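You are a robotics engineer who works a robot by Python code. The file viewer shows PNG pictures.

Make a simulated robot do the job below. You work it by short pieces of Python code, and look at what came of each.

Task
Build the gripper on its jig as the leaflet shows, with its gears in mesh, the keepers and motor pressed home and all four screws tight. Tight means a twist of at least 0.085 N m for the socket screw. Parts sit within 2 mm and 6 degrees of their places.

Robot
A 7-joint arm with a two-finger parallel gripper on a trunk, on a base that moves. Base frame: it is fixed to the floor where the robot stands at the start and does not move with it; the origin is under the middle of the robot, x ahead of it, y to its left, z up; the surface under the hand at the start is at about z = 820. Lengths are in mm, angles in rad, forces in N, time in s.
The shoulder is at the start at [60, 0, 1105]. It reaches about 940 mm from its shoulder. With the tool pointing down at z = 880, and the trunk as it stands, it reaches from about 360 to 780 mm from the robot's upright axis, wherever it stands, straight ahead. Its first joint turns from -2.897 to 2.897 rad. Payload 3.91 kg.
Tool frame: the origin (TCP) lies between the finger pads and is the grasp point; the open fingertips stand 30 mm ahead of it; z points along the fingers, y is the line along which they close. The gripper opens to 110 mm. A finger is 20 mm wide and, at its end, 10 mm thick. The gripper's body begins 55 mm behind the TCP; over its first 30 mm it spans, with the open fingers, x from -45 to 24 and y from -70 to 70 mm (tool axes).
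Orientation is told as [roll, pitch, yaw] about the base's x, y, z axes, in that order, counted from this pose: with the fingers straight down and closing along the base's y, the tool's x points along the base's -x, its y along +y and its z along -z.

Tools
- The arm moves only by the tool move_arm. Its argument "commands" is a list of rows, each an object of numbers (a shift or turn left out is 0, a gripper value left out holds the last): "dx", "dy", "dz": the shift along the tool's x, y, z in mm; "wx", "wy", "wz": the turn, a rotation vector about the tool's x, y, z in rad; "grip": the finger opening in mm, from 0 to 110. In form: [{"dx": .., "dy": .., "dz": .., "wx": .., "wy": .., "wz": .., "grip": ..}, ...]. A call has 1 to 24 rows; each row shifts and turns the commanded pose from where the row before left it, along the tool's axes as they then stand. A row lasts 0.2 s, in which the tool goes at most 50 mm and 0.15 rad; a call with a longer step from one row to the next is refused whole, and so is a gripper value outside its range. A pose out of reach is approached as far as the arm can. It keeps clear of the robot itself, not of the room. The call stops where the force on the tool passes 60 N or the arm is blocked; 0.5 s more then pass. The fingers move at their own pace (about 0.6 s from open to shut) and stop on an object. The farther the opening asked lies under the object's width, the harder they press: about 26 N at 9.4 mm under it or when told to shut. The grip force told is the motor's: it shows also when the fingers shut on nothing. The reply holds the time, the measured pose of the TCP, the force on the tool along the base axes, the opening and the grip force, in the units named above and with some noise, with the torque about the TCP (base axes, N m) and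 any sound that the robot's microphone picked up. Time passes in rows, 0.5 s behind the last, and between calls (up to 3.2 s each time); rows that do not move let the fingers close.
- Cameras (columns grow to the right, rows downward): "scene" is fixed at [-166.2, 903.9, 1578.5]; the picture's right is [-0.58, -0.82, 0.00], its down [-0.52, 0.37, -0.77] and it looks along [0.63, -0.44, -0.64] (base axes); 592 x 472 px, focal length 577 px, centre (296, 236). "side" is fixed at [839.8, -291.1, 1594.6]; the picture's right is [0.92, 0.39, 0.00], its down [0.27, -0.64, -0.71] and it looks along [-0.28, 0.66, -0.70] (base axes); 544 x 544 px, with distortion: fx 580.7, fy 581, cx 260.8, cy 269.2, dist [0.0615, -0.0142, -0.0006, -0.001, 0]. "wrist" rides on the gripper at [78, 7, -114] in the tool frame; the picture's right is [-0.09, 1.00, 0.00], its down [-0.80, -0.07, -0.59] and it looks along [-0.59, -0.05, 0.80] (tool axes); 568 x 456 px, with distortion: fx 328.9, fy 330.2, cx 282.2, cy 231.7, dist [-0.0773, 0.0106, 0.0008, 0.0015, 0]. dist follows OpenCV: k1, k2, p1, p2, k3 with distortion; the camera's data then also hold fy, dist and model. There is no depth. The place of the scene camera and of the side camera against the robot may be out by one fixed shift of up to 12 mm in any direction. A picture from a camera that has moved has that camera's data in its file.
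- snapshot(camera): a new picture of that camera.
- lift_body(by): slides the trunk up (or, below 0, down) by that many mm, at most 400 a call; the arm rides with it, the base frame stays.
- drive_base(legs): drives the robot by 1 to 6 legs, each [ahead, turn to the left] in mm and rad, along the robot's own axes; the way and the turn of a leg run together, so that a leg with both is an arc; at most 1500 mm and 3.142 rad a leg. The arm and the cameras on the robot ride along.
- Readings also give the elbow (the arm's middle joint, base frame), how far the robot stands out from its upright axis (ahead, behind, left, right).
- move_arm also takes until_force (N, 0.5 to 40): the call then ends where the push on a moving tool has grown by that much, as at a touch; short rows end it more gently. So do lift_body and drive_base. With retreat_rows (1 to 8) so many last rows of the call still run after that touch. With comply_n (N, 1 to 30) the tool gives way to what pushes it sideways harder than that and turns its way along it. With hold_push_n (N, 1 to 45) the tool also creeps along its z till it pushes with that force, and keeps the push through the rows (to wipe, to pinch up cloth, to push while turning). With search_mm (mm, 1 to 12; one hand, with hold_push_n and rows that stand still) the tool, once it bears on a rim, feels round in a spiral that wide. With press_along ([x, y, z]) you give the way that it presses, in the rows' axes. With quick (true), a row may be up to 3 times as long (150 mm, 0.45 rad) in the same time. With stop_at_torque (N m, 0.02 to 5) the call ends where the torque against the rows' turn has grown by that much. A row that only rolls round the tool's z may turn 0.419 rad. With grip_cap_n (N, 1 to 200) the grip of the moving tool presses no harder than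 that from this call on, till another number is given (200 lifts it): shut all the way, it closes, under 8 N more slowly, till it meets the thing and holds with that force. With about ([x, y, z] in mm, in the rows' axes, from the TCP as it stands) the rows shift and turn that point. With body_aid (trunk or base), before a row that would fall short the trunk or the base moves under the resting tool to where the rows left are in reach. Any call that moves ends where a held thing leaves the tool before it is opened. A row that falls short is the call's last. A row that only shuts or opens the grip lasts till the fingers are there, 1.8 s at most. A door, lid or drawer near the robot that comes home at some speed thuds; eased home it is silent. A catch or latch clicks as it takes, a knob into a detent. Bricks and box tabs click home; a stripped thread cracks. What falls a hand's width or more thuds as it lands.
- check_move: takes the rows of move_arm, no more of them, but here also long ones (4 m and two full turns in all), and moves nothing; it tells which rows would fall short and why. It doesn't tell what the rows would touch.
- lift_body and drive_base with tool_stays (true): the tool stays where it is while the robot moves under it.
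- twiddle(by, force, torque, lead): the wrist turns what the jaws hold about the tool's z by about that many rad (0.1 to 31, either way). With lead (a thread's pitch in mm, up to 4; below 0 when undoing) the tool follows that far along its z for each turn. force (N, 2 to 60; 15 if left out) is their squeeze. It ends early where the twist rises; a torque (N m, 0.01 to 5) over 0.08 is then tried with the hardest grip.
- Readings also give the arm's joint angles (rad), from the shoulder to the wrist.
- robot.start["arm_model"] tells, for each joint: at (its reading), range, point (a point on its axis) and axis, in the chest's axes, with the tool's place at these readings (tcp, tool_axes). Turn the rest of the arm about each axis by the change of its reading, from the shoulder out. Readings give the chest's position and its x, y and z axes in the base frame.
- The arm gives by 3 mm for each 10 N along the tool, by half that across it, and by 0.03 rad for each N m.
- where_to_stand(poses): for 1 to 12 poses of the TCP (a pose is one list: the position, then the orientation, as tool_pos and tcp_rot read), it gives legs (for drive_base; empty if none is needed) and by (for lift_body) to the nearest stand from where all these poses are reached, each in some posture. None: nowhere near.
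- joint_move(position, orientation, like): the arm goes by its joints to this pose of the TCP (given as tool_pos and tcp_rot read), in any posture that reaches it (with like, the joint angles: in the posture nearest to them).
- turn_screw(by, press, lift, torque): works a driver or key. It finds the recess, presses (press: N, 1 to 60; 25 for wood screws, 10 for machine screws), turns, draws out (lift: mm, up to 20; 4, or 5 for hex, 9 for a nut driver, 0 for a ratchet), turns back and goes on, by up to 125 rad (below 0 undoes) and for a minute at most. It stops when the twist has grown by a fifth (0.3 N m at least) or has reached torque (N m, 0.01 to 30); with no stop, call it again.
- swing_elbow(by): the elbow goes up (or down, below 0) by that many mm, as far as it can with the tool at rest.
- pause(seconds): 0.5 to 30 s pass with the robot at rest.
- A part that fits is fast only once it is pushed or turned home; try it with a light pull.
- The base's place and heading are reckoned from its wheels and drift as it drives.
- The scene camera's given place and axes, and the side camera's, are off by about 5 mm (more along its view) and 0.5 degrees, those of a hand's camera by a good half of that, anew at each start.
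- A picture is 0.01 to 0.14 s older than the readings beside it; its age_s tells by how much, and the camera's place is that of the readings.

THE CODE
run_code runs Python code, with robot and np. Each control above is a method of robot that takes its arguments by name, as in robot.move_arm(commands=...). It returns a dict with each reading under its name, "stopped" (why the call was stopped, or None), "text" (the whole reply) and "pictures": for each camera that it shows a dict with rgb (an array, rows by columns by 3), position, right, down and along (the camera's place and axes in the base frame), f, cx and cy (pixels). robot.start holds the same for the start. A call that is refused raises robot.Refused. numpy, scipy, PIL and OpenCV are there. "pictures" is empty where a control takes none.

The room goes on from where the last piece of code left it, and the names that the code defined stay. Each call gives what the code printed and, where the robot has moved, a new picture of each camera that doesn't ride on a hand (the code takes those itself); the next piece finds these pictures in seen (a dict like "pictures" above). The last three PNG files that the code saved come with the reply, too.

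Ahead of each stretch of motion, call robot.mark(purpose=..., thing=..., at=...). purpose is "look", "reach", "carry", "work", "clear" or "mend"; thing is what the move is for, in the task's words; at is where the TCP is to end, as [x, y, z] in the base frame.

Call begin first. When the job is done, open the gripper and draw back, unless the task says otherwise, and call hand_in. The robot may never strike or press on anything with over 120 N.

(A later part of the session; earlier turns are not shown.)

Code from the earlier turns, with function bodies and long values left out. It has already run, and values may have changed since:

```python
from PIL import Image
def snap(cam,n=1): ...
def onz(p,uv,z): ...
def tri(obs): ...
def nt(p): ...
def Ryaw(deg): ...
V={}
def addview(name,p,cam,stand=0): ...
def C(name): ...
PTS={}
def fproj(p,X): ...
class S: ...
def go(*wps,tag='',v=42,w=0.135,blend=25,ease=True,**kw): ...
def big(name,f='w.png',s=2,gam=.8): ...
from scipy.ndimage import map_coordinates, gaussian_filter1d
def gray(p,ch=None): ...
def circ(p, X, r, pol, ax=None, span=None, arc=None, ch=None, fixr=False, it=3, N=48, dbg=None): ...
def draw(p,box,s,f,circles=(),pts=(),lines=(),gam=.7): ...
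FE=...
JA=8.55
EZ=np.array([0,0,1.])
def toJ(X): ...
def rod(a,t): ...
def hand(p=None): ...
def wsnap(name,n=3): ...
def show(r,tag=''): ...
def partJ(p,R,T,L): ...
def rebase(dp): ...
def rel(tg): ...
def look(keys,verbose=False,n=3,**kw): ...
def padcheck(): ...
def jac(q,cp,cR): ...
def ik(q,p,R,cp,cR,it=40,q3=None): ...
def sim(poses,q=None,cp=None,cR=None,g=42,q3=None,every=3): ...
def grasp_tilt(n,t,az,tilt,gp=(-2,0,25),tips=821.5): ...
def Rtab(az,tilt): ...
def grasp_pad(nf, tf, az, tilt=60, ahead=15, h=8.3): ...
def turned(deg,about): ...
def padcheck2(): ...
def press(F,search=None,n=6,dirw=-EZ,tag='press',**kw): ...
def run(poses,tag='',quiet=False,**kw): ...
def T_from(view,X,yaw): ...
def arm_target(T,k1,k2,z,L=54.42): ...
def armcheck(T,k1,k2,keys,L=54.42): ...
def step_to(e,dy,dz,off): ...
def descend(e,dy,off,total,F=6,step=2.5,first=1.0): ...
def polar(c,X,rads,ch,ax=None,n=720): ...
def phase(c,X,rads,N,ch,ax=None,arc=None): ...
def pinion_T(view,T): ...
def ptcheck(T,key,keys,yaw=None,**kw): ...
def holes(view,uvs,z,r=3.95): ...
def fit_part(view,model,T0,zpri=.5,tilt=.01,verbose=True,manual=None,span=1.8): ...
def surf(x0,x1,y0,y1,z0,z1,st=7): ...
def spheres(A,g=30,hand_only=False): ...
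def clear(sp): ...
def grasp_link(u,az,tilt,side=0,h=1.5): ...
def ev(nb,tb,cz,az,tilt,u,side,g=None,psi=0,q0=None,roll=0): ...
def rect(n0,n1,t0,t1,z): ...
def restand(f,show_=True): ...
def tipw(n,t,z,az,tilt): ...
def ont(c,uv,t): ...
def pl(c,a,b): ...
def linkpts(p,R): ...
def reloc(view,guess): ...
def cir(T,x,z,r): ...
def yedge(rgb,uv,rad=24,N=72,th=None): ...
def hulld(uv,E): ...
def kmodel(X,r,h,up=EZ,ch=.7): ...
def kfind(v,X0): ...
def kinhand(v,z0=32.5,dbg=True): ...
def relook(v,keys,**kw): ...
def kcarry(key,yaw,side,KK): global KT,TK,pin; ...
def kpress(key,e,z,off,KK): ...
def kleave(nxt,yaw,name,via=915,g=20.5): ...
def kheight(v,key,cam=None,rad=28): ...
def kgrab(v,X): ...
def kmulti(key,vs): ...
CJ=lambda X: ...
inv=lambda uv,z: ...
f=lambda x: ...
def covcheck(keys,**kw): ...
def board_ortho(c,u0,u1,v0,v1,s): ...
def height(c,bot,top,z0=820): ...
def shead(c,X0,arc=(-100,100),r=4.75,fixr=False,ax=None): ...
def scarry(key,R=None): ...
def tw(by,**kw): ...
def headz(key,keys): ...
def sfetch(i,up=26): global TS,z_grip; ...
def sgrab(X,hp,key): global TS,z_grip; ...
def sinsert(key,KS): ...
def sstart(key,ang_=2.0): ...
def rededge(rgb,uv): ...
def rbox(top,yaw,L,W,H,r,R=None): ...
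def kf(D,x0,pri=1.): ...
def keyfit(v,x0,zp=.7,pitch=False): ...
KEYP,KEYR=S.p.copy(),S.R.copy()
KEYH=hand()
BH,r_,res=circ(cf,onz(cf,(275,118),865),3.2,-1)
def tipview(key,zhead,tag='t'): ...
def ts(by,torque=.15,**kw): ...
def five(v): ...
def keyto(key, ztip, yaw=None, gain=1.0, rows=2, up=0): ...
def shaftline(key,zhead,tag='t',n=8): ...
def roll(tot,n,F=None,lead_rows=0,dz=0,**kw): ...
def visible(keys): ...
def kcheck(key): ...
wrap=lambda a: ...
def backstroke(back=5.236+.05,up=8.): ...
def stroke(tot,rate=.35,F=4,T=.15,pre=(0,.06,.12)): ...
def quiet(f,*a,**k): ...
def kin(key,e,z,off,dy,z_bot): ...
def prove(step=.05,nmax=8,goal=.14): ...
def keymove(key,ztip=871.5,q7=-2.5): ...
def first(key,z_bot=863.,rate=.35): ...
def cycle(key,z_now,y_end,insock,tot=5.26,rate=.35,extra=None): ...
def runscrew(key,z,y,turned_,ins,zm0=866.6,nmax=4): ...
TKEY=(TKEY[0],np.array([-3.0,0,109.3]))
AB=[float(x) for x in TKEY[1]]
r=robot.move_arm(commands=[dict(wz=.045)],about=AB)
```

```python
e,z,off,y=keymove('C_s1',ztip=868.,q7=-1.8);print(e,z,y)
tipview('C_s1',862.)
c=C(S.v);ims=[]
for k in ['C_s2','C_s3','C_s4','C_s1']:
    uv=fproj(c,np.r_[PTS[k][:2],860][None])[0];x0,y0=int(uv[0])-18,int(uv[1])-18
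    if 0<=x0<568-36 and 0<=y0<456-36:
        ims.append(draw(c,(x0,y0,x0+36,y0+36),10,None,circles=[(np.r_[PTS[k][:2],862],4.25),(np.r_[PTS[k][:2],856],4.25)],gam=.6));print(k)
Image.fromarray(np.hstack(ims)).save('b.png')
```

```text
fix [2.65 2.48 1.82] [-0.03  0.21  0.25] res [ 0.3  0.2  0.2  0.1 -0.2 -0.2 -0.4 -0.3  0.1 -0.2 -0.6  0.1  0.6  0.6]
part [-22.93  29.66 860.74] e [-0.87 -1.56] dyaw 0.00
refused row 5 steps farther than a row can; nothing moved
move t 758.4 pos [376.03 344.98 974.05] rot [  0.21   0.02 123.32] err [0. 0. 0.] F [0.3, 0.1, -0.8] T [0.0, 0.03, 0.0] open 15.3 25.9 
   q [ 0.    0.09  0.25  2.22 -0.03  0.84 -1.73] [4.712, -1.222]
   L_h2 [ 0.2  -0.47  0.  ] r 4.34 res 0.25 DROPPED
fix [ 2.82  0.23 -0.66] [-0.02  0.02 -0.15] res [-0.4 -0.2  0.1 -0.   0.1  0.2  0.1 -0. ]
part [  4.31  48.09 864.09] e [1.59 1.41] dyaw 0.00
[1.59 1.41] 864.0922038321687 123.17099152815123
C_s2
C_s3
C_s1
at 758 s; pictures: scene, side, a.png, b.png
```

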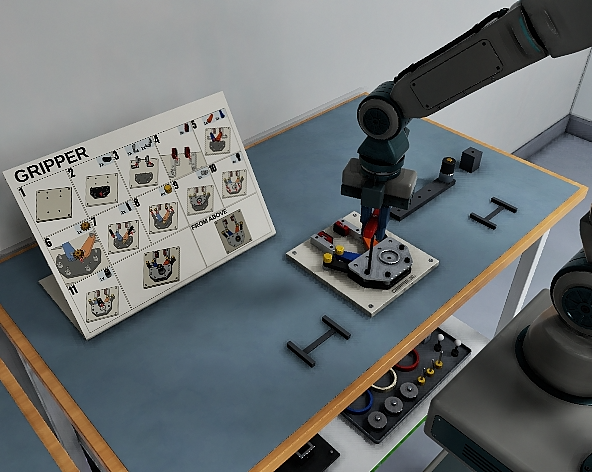

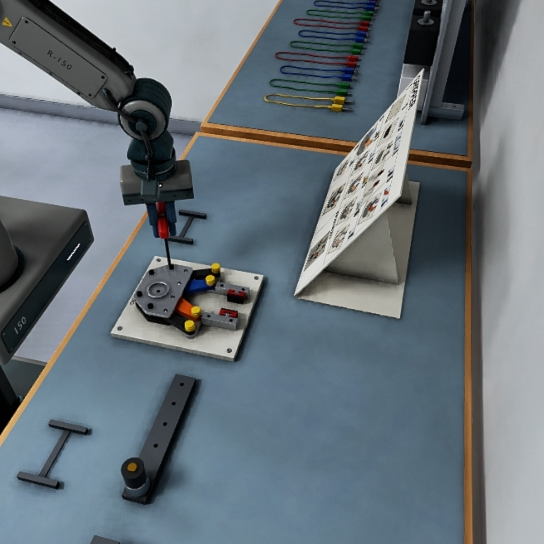

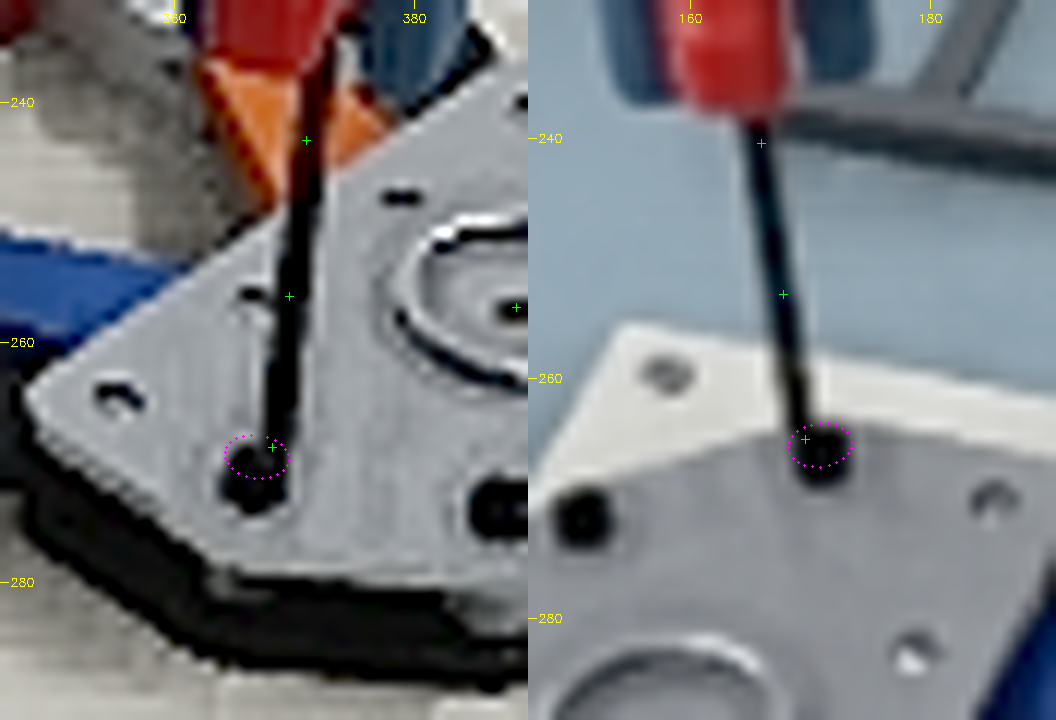

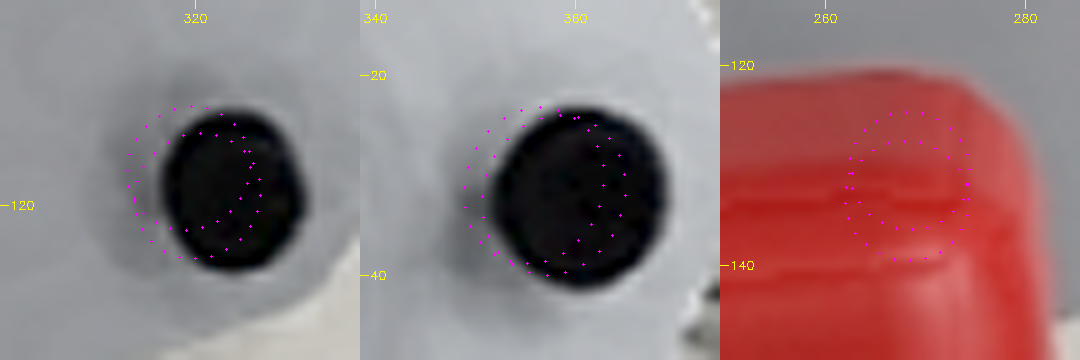

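```python
e,z,off,y=kin('C_s1',e+np.array([.5,.5]),z,off,0,858.6);print(e,z,y)
tipview('C_s1',862.)
```

```text
in t 760.2 pos [377.83 345.7  970.78] rot [ -0.37  -0.1  123.19] err [ 0.54 -0.98  0.  ] F [0.3, -0.3, 0.5] T [-0.04, -0.05, -0.04] open 15.3 26.1 STOP: stopped in row 6: the force on the tool changed by as much as was asked; the commanded pose now lies on the row's line, as far along as the tool got
fix [ 2.61  0.15 -1.16] [-0.01  0.05  0.01] res [-0.4 -0.1  0.  -0.1  0.   0.1  0.3  0.2 -0.  -0.1]
part [  6.84  49.18 860.32] e [-0.94  0.32] dyaw 0.00
[-0.94  0.32] 860.3234348217272 123.19762048794144
at 760 s; pictures: scene, side, a.png
```

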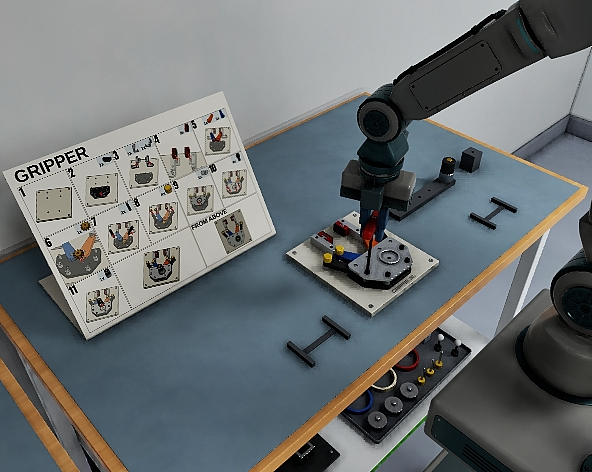

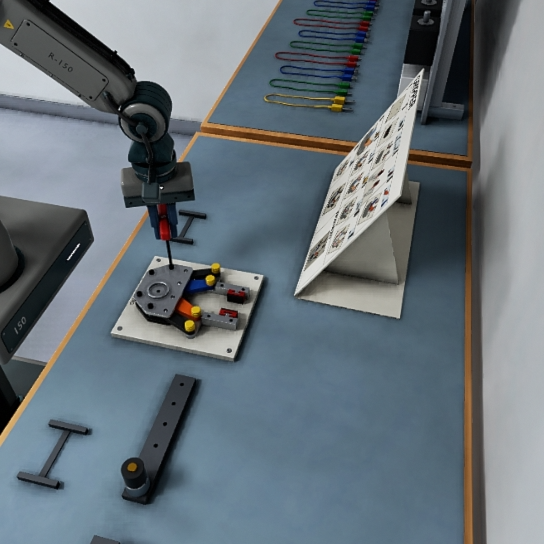

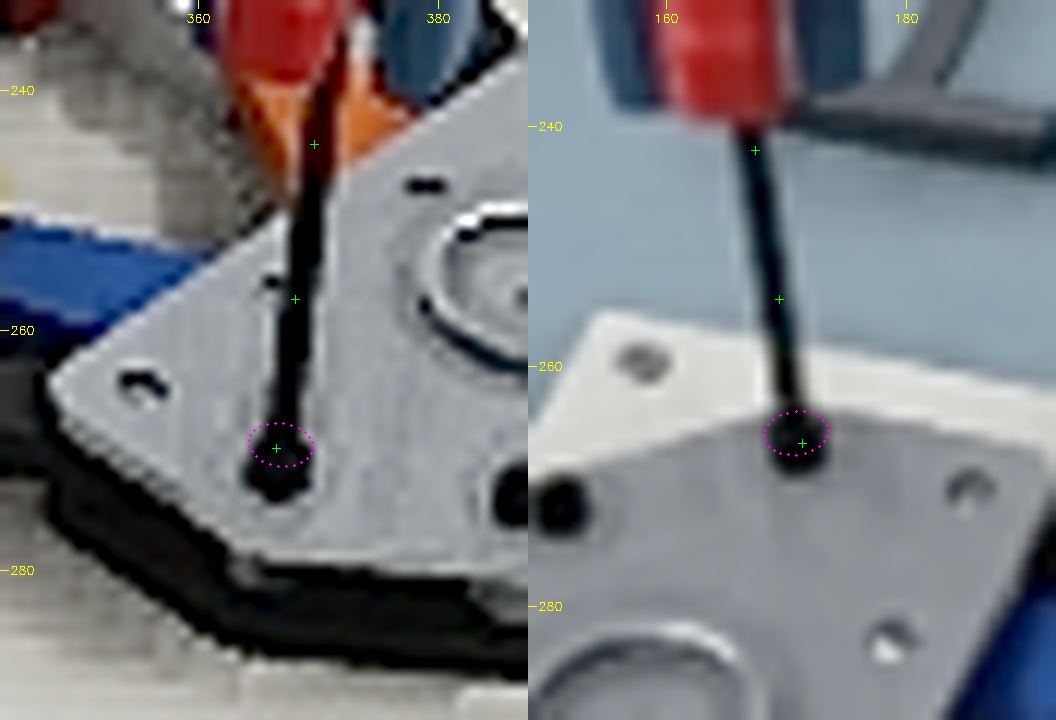

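```python
r=stroke(1.6,rate=.1,T=.13,pre=(0,.05));e,z,off,y=kcheck('C_s1');print(r['stopped'],r.get('heard'))
```

```text
stroke t 765.6 pos [374.76 347.62 968.65] rot [-0.43 -0.15 38.5 ] err [ 0.54 -0.98  1.2 ] F [0.0, -0.4, 0.3] T [-0.06, 0.02, 0.0] open 15.3 26.3 STOP: stopped in row 17: the torque grew by the amount asked; the commanded pose is now the measured one
   turned 1.49 q [-0.1   0.09  0.15  2.24 -0.03  0.81 -0.24] [3.316, -2.793]
fix [ 0.06 -0.18  0.86] [ 0.15  0.38 -0.21] res [-0.4  0.   0.   0.  -0.1  0.  -0.1  0.1  0.5  0.1  0.1 -0.4  0.1 -0. ]
part [  4.87  49.71 860.2 ] e [ 1.03 -0.21] dyaw 0.00
stopped in row 17: the torque grew by the amount asked; the commanded pose is now the measured one None
at 766 s; pictures: scene, side
```

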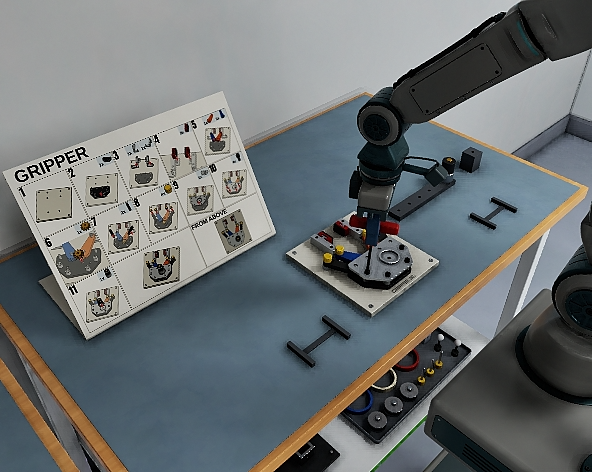

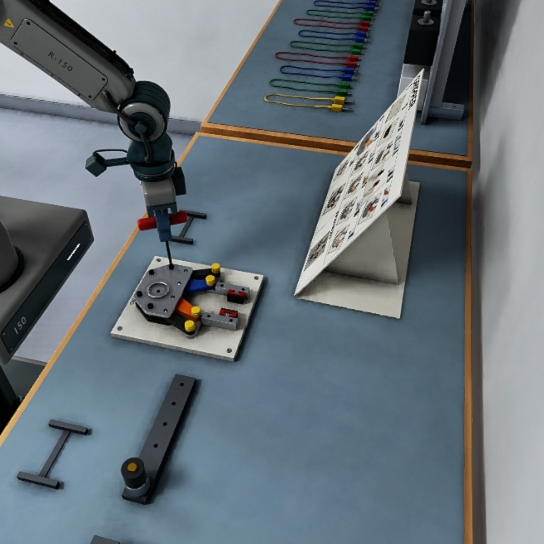

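```python
r=robot.move_arm(commands=[dict(dz=1.),dict(dz=1.)]);S.last=r;print(r['ft_force'],r['ft_torque'],r['tool_pos'])
log=prove(.05,8)
S.p,S.R=hand();e,z,off,y=kcheck('C_s1')
```

```text
[-0.2, -0.4, 4.5] [-0.04, 0.01, 0.04] [395.7, 350.4, 968.9]
q7 -0.194 T [-0.08, 0.07, 0.16] F [-0.6, -0.2, 5.4] open 15.3 None
fix [1.49 0.11 0.99] [ 0.14  0.36 -0.06] res [-0.4  0.  -0.1  0.1 -0.1  0.1 -0.1  0.1  0.5  0.1  0.1 -0.4  0.2 -0. ]
part [  4.9   49.79 859.87] e [ 1.   -0.29] dyaw 0.00
at 767 s; pictures: scene, side
```

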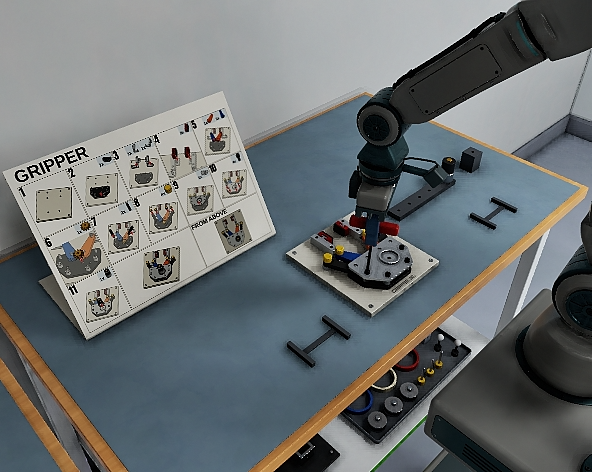

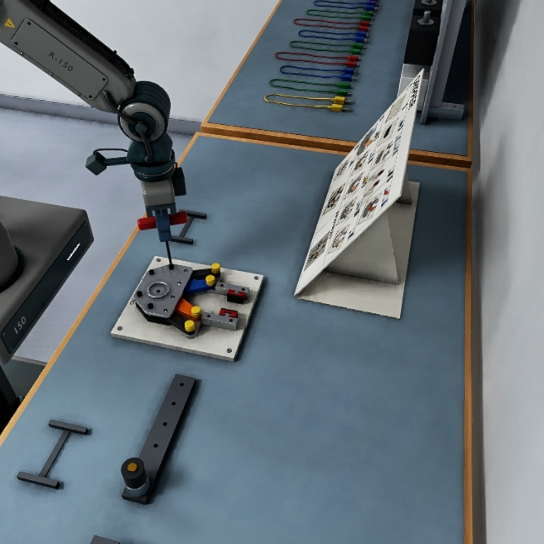

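```python
log=prove(.03,1,goal=.14)
S.p,S.R=hand()
print(KEYP,KEYR,KEYH,BH,TKEY,AB)
print({k:np.round(nt(PTS[k]),1) for k in PTS if k.startswith('sh')})
```

```text
q7 -0.164 T [-0.04, 0.07, 0.1] F [0.6, 0.7, 4.1] open 15.3 None
[ 546.26 -122.52  929.37] [[-0.99 -0.15  0.  ]
 [-0.15  0.99  0.  ]
 [-0.    0.   -1.  ]] (array([ 547.42, -122.6 ,  930.88]), array([[-0.99, -0.15,  0.  ],
       [-0.15,  0.99, -0.  ],
       [-0.  , -0.  , -1.  ]])) [ 547.89 -119.06  865.  ] (array([[-1.,  0.,  0.],
       [ 0.,  1.,  0.],
       [ 0.,  0., -1.]]), array([ -3. ,   0. , 109.3])) [-3.0, 0.0, 109.3]
{'sh0': array([524.2,  69.8]), 'sh1': array([524.2,  34.1]), 'sh2': array([524.2,  -1.8]), 'sh3': array([524.2, -37.6])}
at 767 s; pictures: scene, side
```

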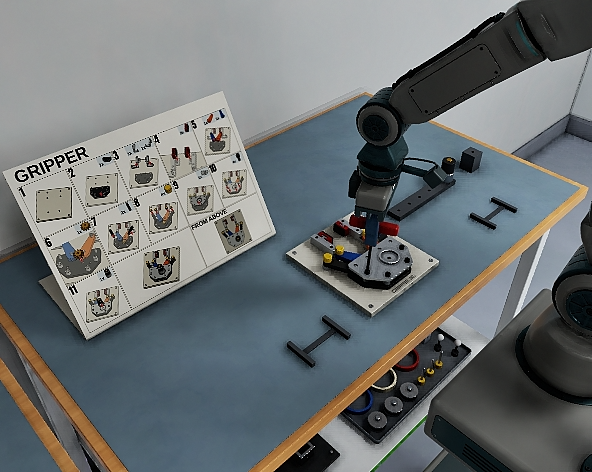

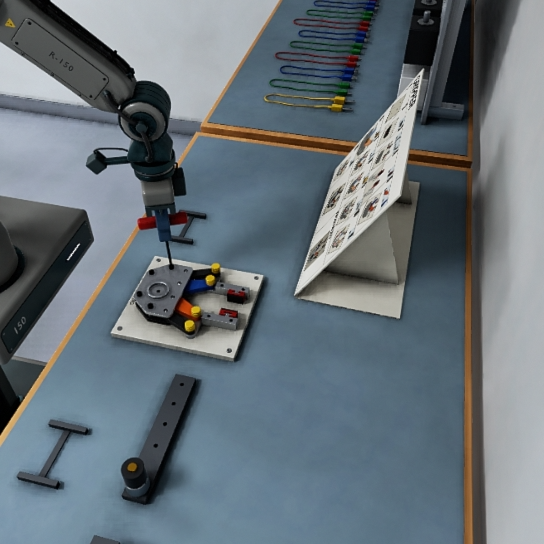

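```python
log=prove(.06,3,goal=.16)
S.p,S.R=hand()
```

```text
q7 -0.108 T [-0.08, 0.08, 0.16] F [0.8, -0.2, 5.7] open 15.3 None
at 768 s; pictures: scene, side
```

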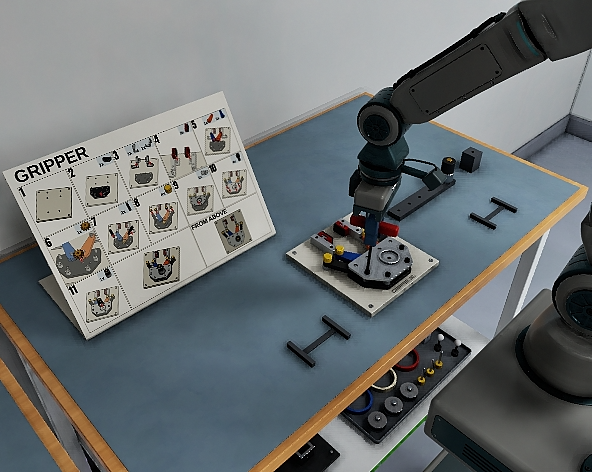

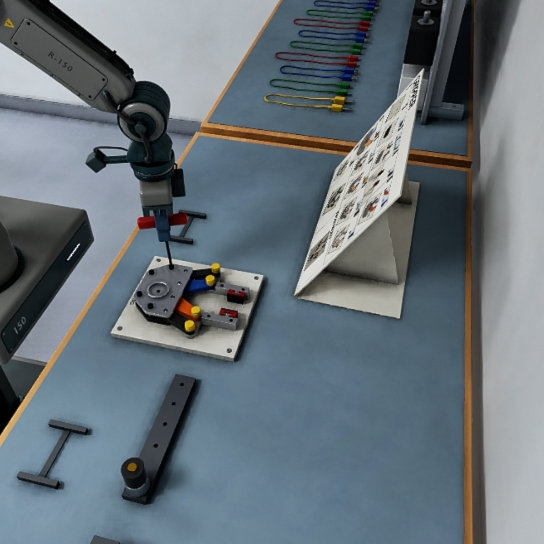

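```python
dk=np.array([-3.5,0,112.]);dk/=np.linalg.norm(dk)
R0k=Ryaw(JA);a_=np.cross(R0k@dk,-EZ);RK=rod(a_/np.linalg.norm(a_),np.arcsin(np.linalg.norm(a_)))@R0k;print(RK@dk)
tgt=BH+[0,0,42]-RK@TKEY[1];print(tgt,nt(tgt),nt(S.p))
robot.mark(purpose='carry',thing='hex key',at=[float(x) for x in BH-[0,0,45]-RK@TKEY[1]])
r=robot.move_arm(commands=[dict(wz=-.08,dz=-2.),dict(dz=-5.),dict(dz=-7.)],about=AB);S.last=r;S.p,S.R=hand();show(r,'out')
if abs(r['ft_force'][2])<3 and not r['stopped']:
    mid=S.p+(tgt-S.p)*.12;mid[2]=tgt[2]
    go((mid,None,None),(tgt,RK,None),tag='to block',v=45,blend=25)
    wsnap('B1',5);big('B1')
```

```text
[ 0.  0. -1.]
[ 548.3  -119.   1016.34] [ 524.51 -199.2 ] [420.62 288.12]
out t 768.7 pos [372.69 348.47 980.49] rot [-0.45 -0.1  34.91] err [0. 0. 0.] F [0.0, 0.4, 0.1] T [0.0, 0.0, 0.01] open 15.3 25.8 
to block t 771.8 pos [ 550.92 -122.55 1016.78] rot [0.04 2.05 8.89] err [ 2.62 -3.55  0.44] F [0.0, 1.1, -0.8] T [-0.01, -0.01, 0.03] open 15.3 26.1
at 772 s; pictures: scene, side, w.png
```

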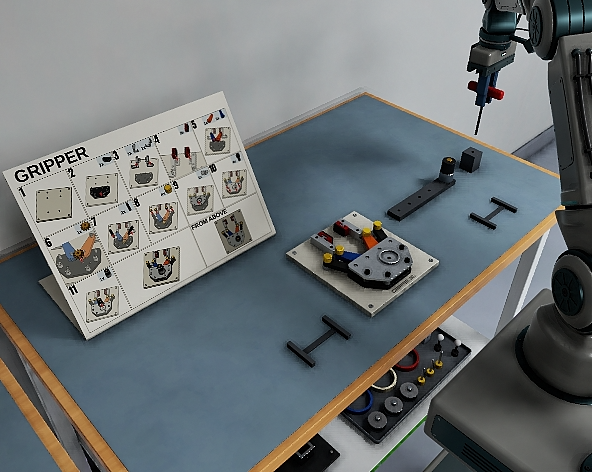

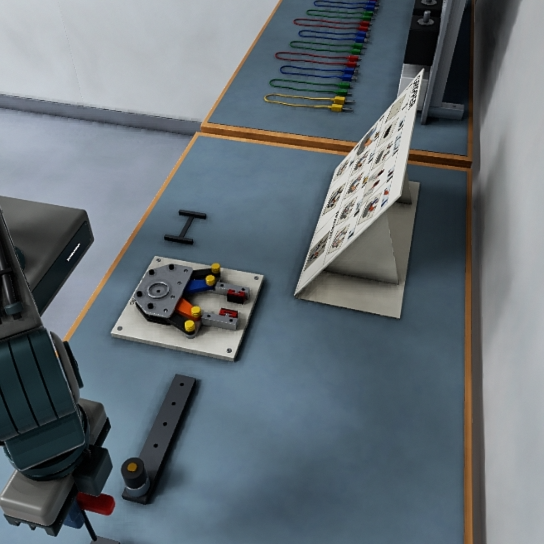

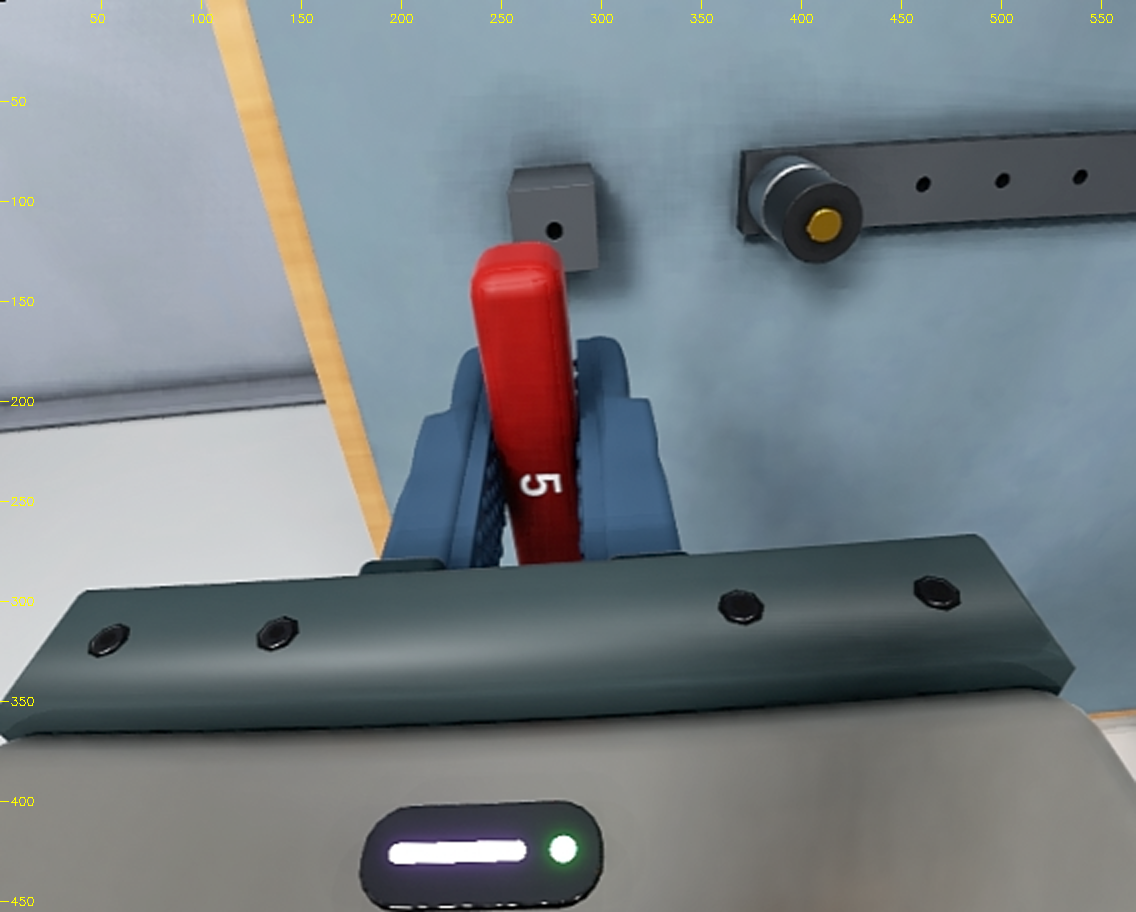

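```python
print(FE)
c=C('B1');X=onz(c,[276.5,114.5],865.) if True else None;print(X)
X=np.array(X).ravel();X,r_,res=circ(c,X,3.3,*FE['sh1'][1:],span=2.6);X,r_,res=circ(c,X,3.3,*FE['sh1'][1:]);print(X,r_,res,X-BH)
hp,hR=hand();print('tip',hp+hR@TKEY[1],'dir',hR@dk)
for k in['sh1','sh2','sh3']:
    Y,r_,res=circ(c,PTS[k],*FE[k],span=3.);Y,r_,res=circ(c,Y,*FE[k]);print(k,Y-PTS[k],r_,res)
Image.fromarray(draw(c,(240,70,320,150),11,None,circles=[(X,3.3)],gam=.7)).save('a.png')
Image.fromarray(draw(c,(360,60,450,150),11,None,gam=.6)).save('b.png')
```

```text
{'b_p1': (3, 1), 'b_p2': (3, 1), 'b_p3': (3, 1), 'b_p4': (3, 1), 'b_pp': (2.5, 1), 'b_s1': (7, 1), 'b_s2': (7, 1), 'b_s3': (7, 1), 'b_s4': (7, 1), 'b_h1': (3.3, -1), 'b_h2': (3.3, -1), 'bl_1': (3.5, -1), 'bl_2': (3.5, -1), 'c_s1': (3.2, -1), 'c_s2': (3.2, -1), 'B_p1': (3.45, 1), 'B_p2': (3.45, 1), 'B_p3': (3.45, 1), 'B_p4': (3.45, 1), 'B_pp': (2.8, 1), 'B_s1': (6.45, 1), 'B_s2': (6.45, 1), 'B_s3': (6.45, 1), 'B_s4': (6.45, 1), 'screwFR': (4.6, -1), 'screwFL': (4.6, -1), 'screwNR': (4.6, -1), 'screwNL': (4.6, -1), 'R_h1': (3.4, -1), 'R_h2': (3.4, -1), 'R_pi': (3.4, 1), 'R_po': (3.4, 1), 'L_h1': (3.4, -1), 'L_h2': (3.4, -1), 'R_pit': (2.4, 1), 'R_pot': (2.4, 1), 'L_pit': (2.4, 1), 'L_pot': (2.4, 1), 'B_p4t': (2.4, 1), 'B_p1t': (2.4, 1), 'B_p2t': (2.4, 1), 'B_p3t': (2.4, 1), 'L_pi': (3.4, 1), 'L_po': (3.4, 1), 'C_p1': (3.9, -1), 'C_p2': (3.9, -1), 'C_p3': (3.9, -1), 'C_p4': (3.9, -1), 'C_s1': (3.3, -1), 'C_s4': (3.3, -1), 'C_s2': (3.3, -1), 'C_s3': (3.3, -1), 'C_pp': (3.55, -1), 'sh0': (3.2, -1), 'sh1': (3.2, -1), 'sh2': (3.2, -1), 'sh3': (3.2, -1)}
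[ 547.02 -122.16  865.  ]
[ 547.37 -121.96  865.  ] 3.402895825015348 0.0450154144045191 [-0.52 -2.9   0.  ]
tip [ 550.   -122.61  907.44] dir [-0.  0. -1.]
sh1 [-1.37 -3.3   0.  ] 3.2191924423955682 0.05692891449179753
sh2 [-1.14 -3.27  0.  ] 3.1813464301814123 0.05220202839752436
sh3 [-1.   -3.28  0.  ] 3.2218708329901866 0.05139285544075164
at 772 s; pictures: a.png, b.png
```

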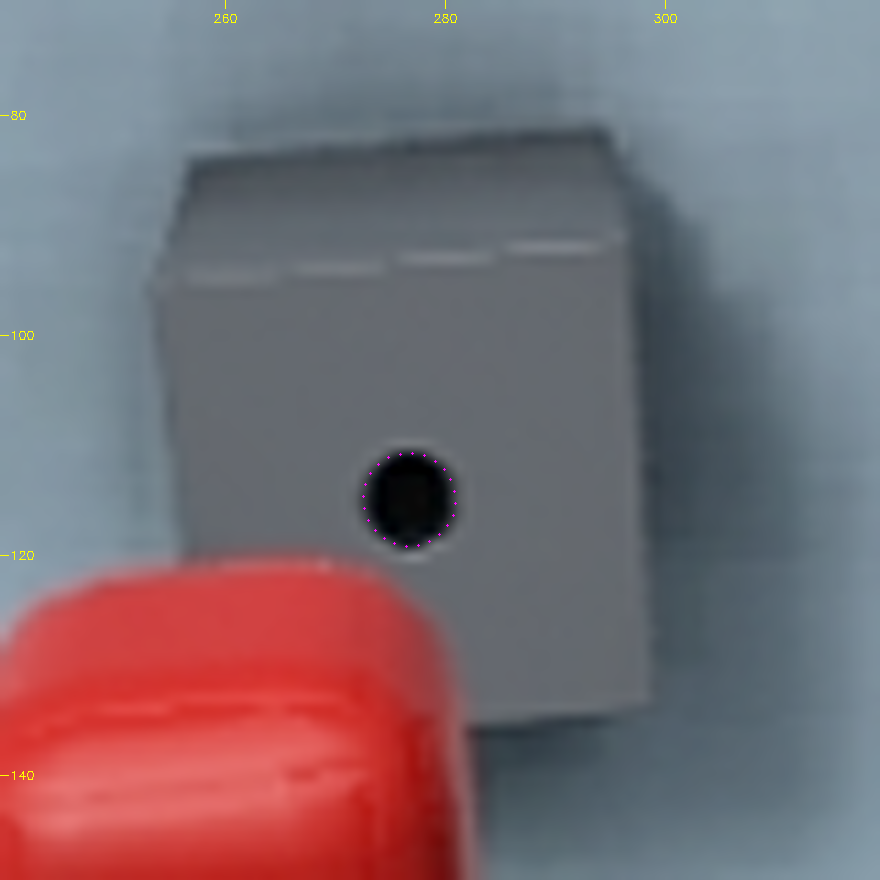

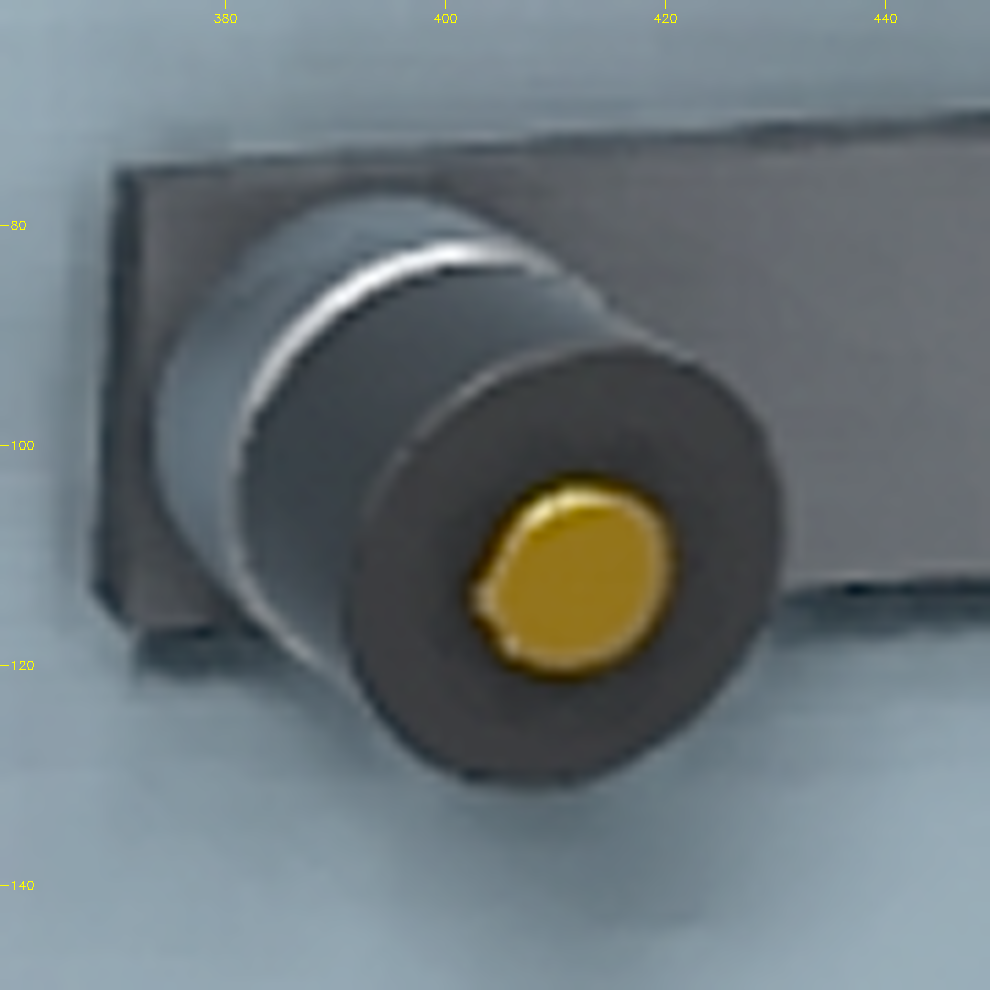

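```python
PTS['bh']=BH.copy();FE['bh']=(3.4,-1)
hp,hR=relook('B1',['sh1','sh2','sh3']);cf=V['B1']['fix']
X,r_,res=circ(cf,BH,3.4,-1,span=2.6);X,r_,res=circ(cf,X,3.4,-1);print(X-BH);PTS['bh']=X
# block corners (top face) as landmarks
BC=[np.array(onz(cf,uv,865.)).ravel() for uv in([253.3,95.2],[296.3,91.2],[298.7,133.6])];print([np.round(nt(b)-nt(X),2) for b in BC])
e=(X-(hp+hR@TKEY[1]))*[1,1,0];print('e',e)
go((S.p+e-[0,0,12],None,None),(S.p+e-[0,0,36],None,None),tag='lower',v=16,blend=8)
wsnap('B2',5);hp,hR=relook('B2',['sh2','sh3']);cf=V['B2']['fix'];tip=hp+hR@TKEY[1];print('tip-hole',tip-X,hR@dk)
Image.fromarray(draw(cf,(235,75,325,165),11,None,circles=[(X,3.4)],pts=BC+[tip],gam=.7)).save('a.png')
```

```text
sh1 [-1.38 -3.3 ] r 3.22 res 0.06 True
   sh2 [-1.14 -3.28] r 3.18 res 0.05 True
   sh3 [-1.   -3.28] r 3.22 res 0.05 True
fix [0.7  2.87 0.08] [ 0.05 -0.02 -0.11] res [-0.1  0.2  0.  -0.   0.1 -0.1]
[0.25 0.12 0.  ]
[array([-16.45, -16.54]), array([-16.64,  16.38]), array([16.35, 16.45])]
e [-2.6  0.7 -0. ]
lower t 772.9 pos [ 549.31 -120.11  979.47] rot [0.14 2.13 8.89] err [ 3.62 -1.81 -0.87] F [-0.5, -0.4, -0.6] T [0.01, -0.02, 0.04] open 15.3 26.1 
   sh2 [-1.03 -3.26] r 3.21 res 0.05 True
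   sh3 [-0.76 -3.25] r 3.18 res 0.05 True
fix [0.59 2.78 0.21] [ 0.06 -0.01 -0.07] res [-0.1  0.2  0.1 -0.1]
tip-hole [0.7  1.83 5.34] [-0.01  0.   -1.  ]
at 773 s; pictures: scene, side, a.png
```

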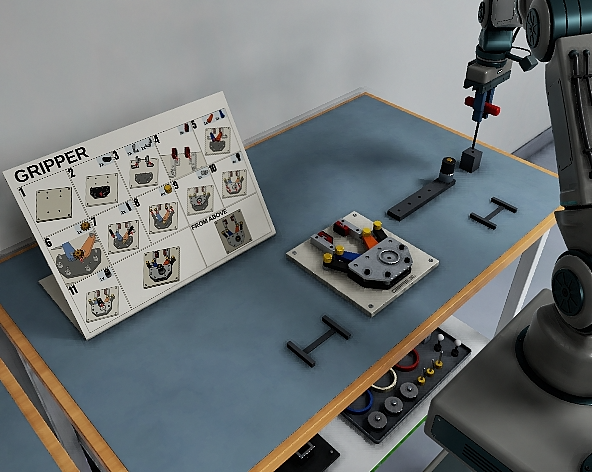

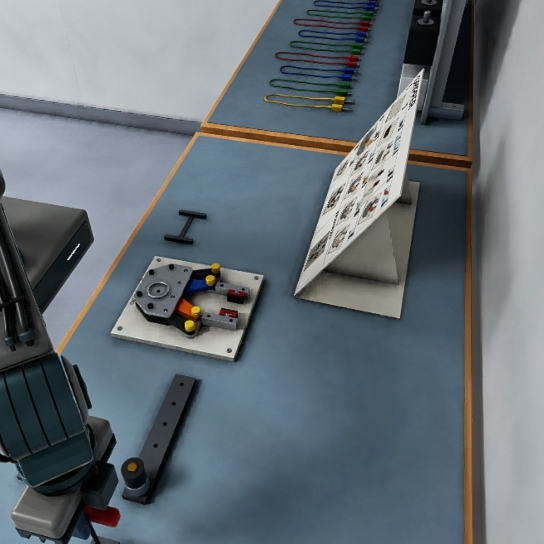

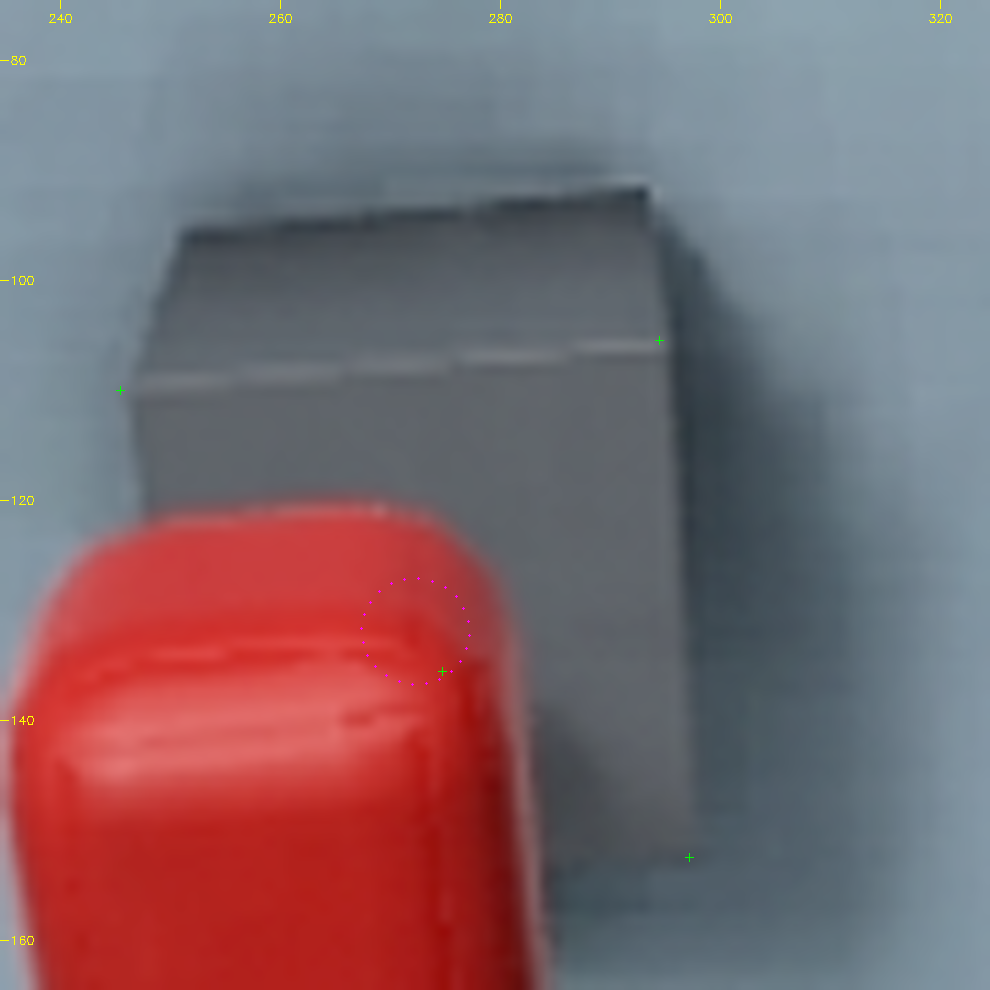

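```python
pn=S.p+[-.8,-1.25,0]
r=run([(pn-k*EZ,S.R.copy(),None) for k in (1.,3.5,6,8.5,11,15,20,25,30,35,40,45,48,50.5,53)],'in block',until_force=5)
print(hand()[0],KEYH[0])
```

```text
in block t 776.6 pos [ 548.73 -119.83  929.98] rot [0.01 2.13 8.92] err [ 3.83 -0.28 -0.87] F [-0.5, -1.9, 1.4] T [-0.13, 0.04, -0.01] open 15.3 26.1 STOP: stopped in row 15: the force on the tool changed by as much as was asked; the commanded pose now lies on the row's line, as far along as the tool got
[ 548.73 -119.83  929.98] [ 547.42 -122.6   930.88]
at 777 s; pictures: scene, side
```

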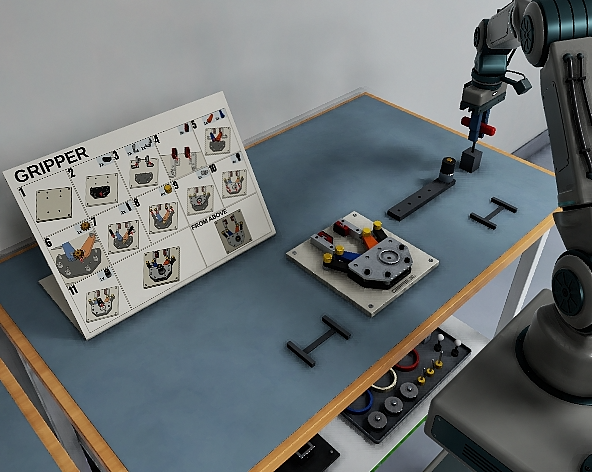

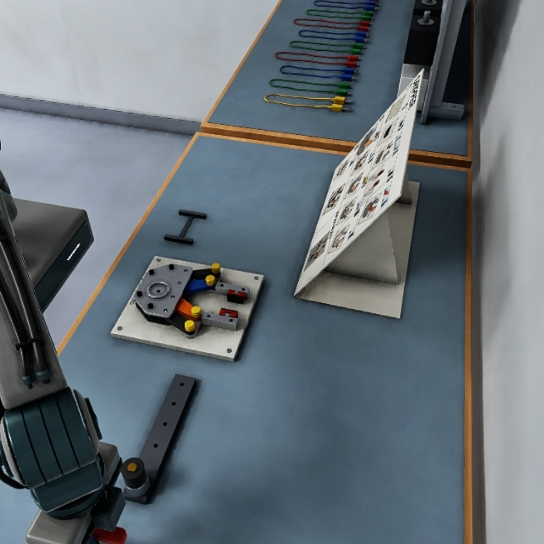

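```python
print([k for k in V if not k.startswith('W')])
p=snap('scene',12);addview('sc_m',p,'scene');c=C('sc_m')
a=draw(c,(75,270,135,330),10,None,gam=1.);b=draw(c,(200,195,260,255),10,None,gam=1.)
Image.fromarray(np.hstack([a,b])).save('a.png')
wsnap('B3',5);big('B3')
```

```text
['SC0', 'SD0', 'SC2', 'SD2', 'SD3', 'SC3', 'SC4', 'SD5', 'SC5', 'SD6', 'L1done', 'sideL', 'sceneL', 'fl1', 'fl2', 'lk1', 'lk2', 'lk3', 'lk4', 'lk5', 'lk6', 'lk7', 'lk8', 'st3', 'st4', 'L2done', 'k4a', 'k4b', 'k3a_up', 'k3a', 'kin', 'k2a_up', 'k2a', 'k1a_up', 'k1a', 'cov0', 'Kdone', 'sideC', 'cv1', 'cv2', 'cv3', 'cv4', 'cv5', 'Cdone', 'sceneC', 'sideS', 's0a', 's0b', 's0c', 'side_s0', 'sa', 'sc', 'mot0', 'sceneK', 'sideK', 'key1', 'key2', 'key3', 'key4', 'sceneK2', 'key5', 'tscene', 'tside', 'B1', 'B2']
at 777 s; pictures: a.png, w.png
```

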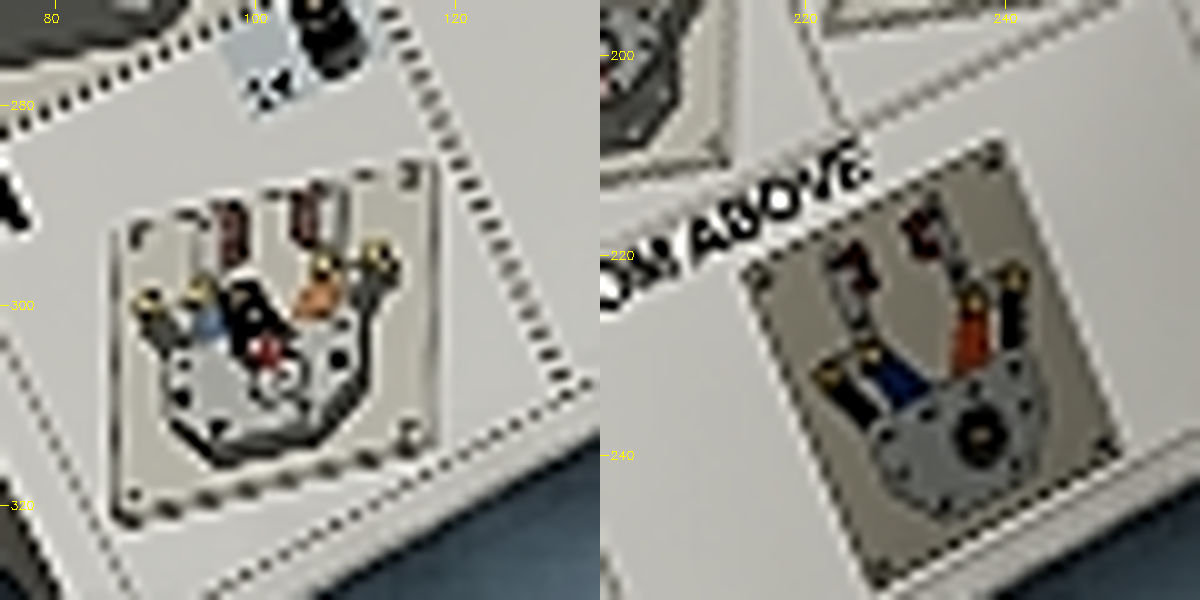

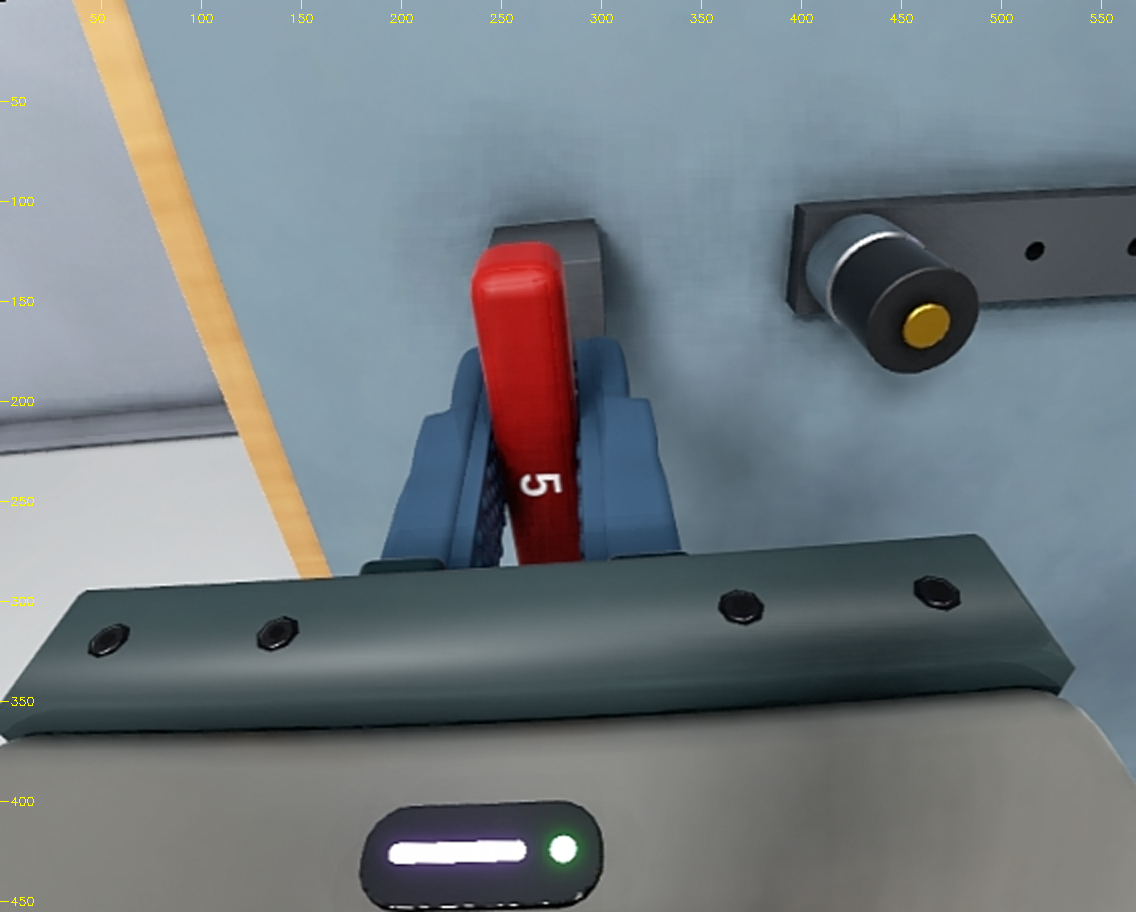

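```python
relook('B3',['sh3'])
def edgepts(c,X,r,pol,arc,N=24,sp=2.5):
    g=gray(c,None);a=np.radians(np.linspace(*arc,N));D=np.c_[np.cos(a),np.sin(a),0*a];rs=np.linspace(r-sp,r+sp,61)
    Q=X+D[:,None,:]*rs[None,:,None];uv=fproj(c,Q.reshape(-1,3));I=map_coordinates(g,[uv[:,1],uv[:,0]],order=3,mode='nearest').reshape(N,-1)
    d=-pol*gaussian_filter1d(I,3,axis=1,order=1,mode='nearest');j=d[:,2:-2].argmax(1)+2
    return uv.reshape(N,-1,2)[np.arange(N),j]
def capc(c):
    im=c['rgb'].astype(float);m=(im[...,0]-im[...,2]>50)&(im[...,1]-im[...,2]>35)&(im[...,0]-im[...,1]<70);m[:,:330]=False
    ys,xs=np.nonzero(m);return np.array([xs.mean(),ys.mean()]),m.sum()
obs=[(V[v]['fix'],capc(V[v]['fix'])[0]) for v in('B1','B2','B3')];print([o[1] for o in obs])
X,res=tri(obs);print(X,nt(X),res)
for zt in (878,880,882,884):
    print(zt,[np.round(np.r_[nt(t[0]),t[1],t[2]],2) for t in [circ(V[v]['fix'],np.r_[X[:2],zt],15,-1,span=2.5,arc=(-60,130)) for v in('B1','B2','B3')]])
ims=[]
for v in('B1','B2','B3'):
    c=V[v]['fix'];uv=fproj(c,np.r_[X[:2],860][None])[0];x0,y0=int(uv[0])-48,int(uv[1])-45
    ims.append(draw(c,(x0,y0,x0+100,y0+100),6,None,circles=[(np.r_[X[:2],882],15),(np.r_[X[:2],850],15.5),(np.r_[X[:2],830.5],15.5)],gam=.6))
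Image.fromarray(np.hstack(ims)).save('a.png')
```

```text
sh3 [-0.39 -1.95] r 3.19 res 0.04 True
fix [0.26 1.54 0.29] [ 0.04  0.   -0.01] res [0. 0.]
[array([425.57, 135.87]), array([431.36, 139.26]), array([462.64, 162.19])]
[572.94  39.86 783.69] [572.5  -45.76] [array([-0.77, -6.22]), array([3.91, 4.14]), array([-3.71,  2.9 ])]
878 [array([572.13, -46.92,  15.72,   0.22]), array([572.12, -46.19,  14.92,   0.3 ]), array([572.35, -45.28,  15.35,   0.38])]
880 [array([571.04, -47.6 ,  15.33,   0.33]), array([571.96, -45.21,  15.39,   0.23]), array([571.2 , -46.91,  15.06,   0.36])]
882 [array([573.38, -45.03,  16.57,   0.23]), array([570.75, -45.59,  15.94,   0.25]), array([573.03, -46.31,  14.92,   0.28])]
884 [array([573.12, -44.35,  14.77,   0.36]), array([570.  , -48.4 ,  16.32,   0.29]), array([571.12, -46.03,  16.53,   0.24])]
at 777 s; pictures: a.png
```

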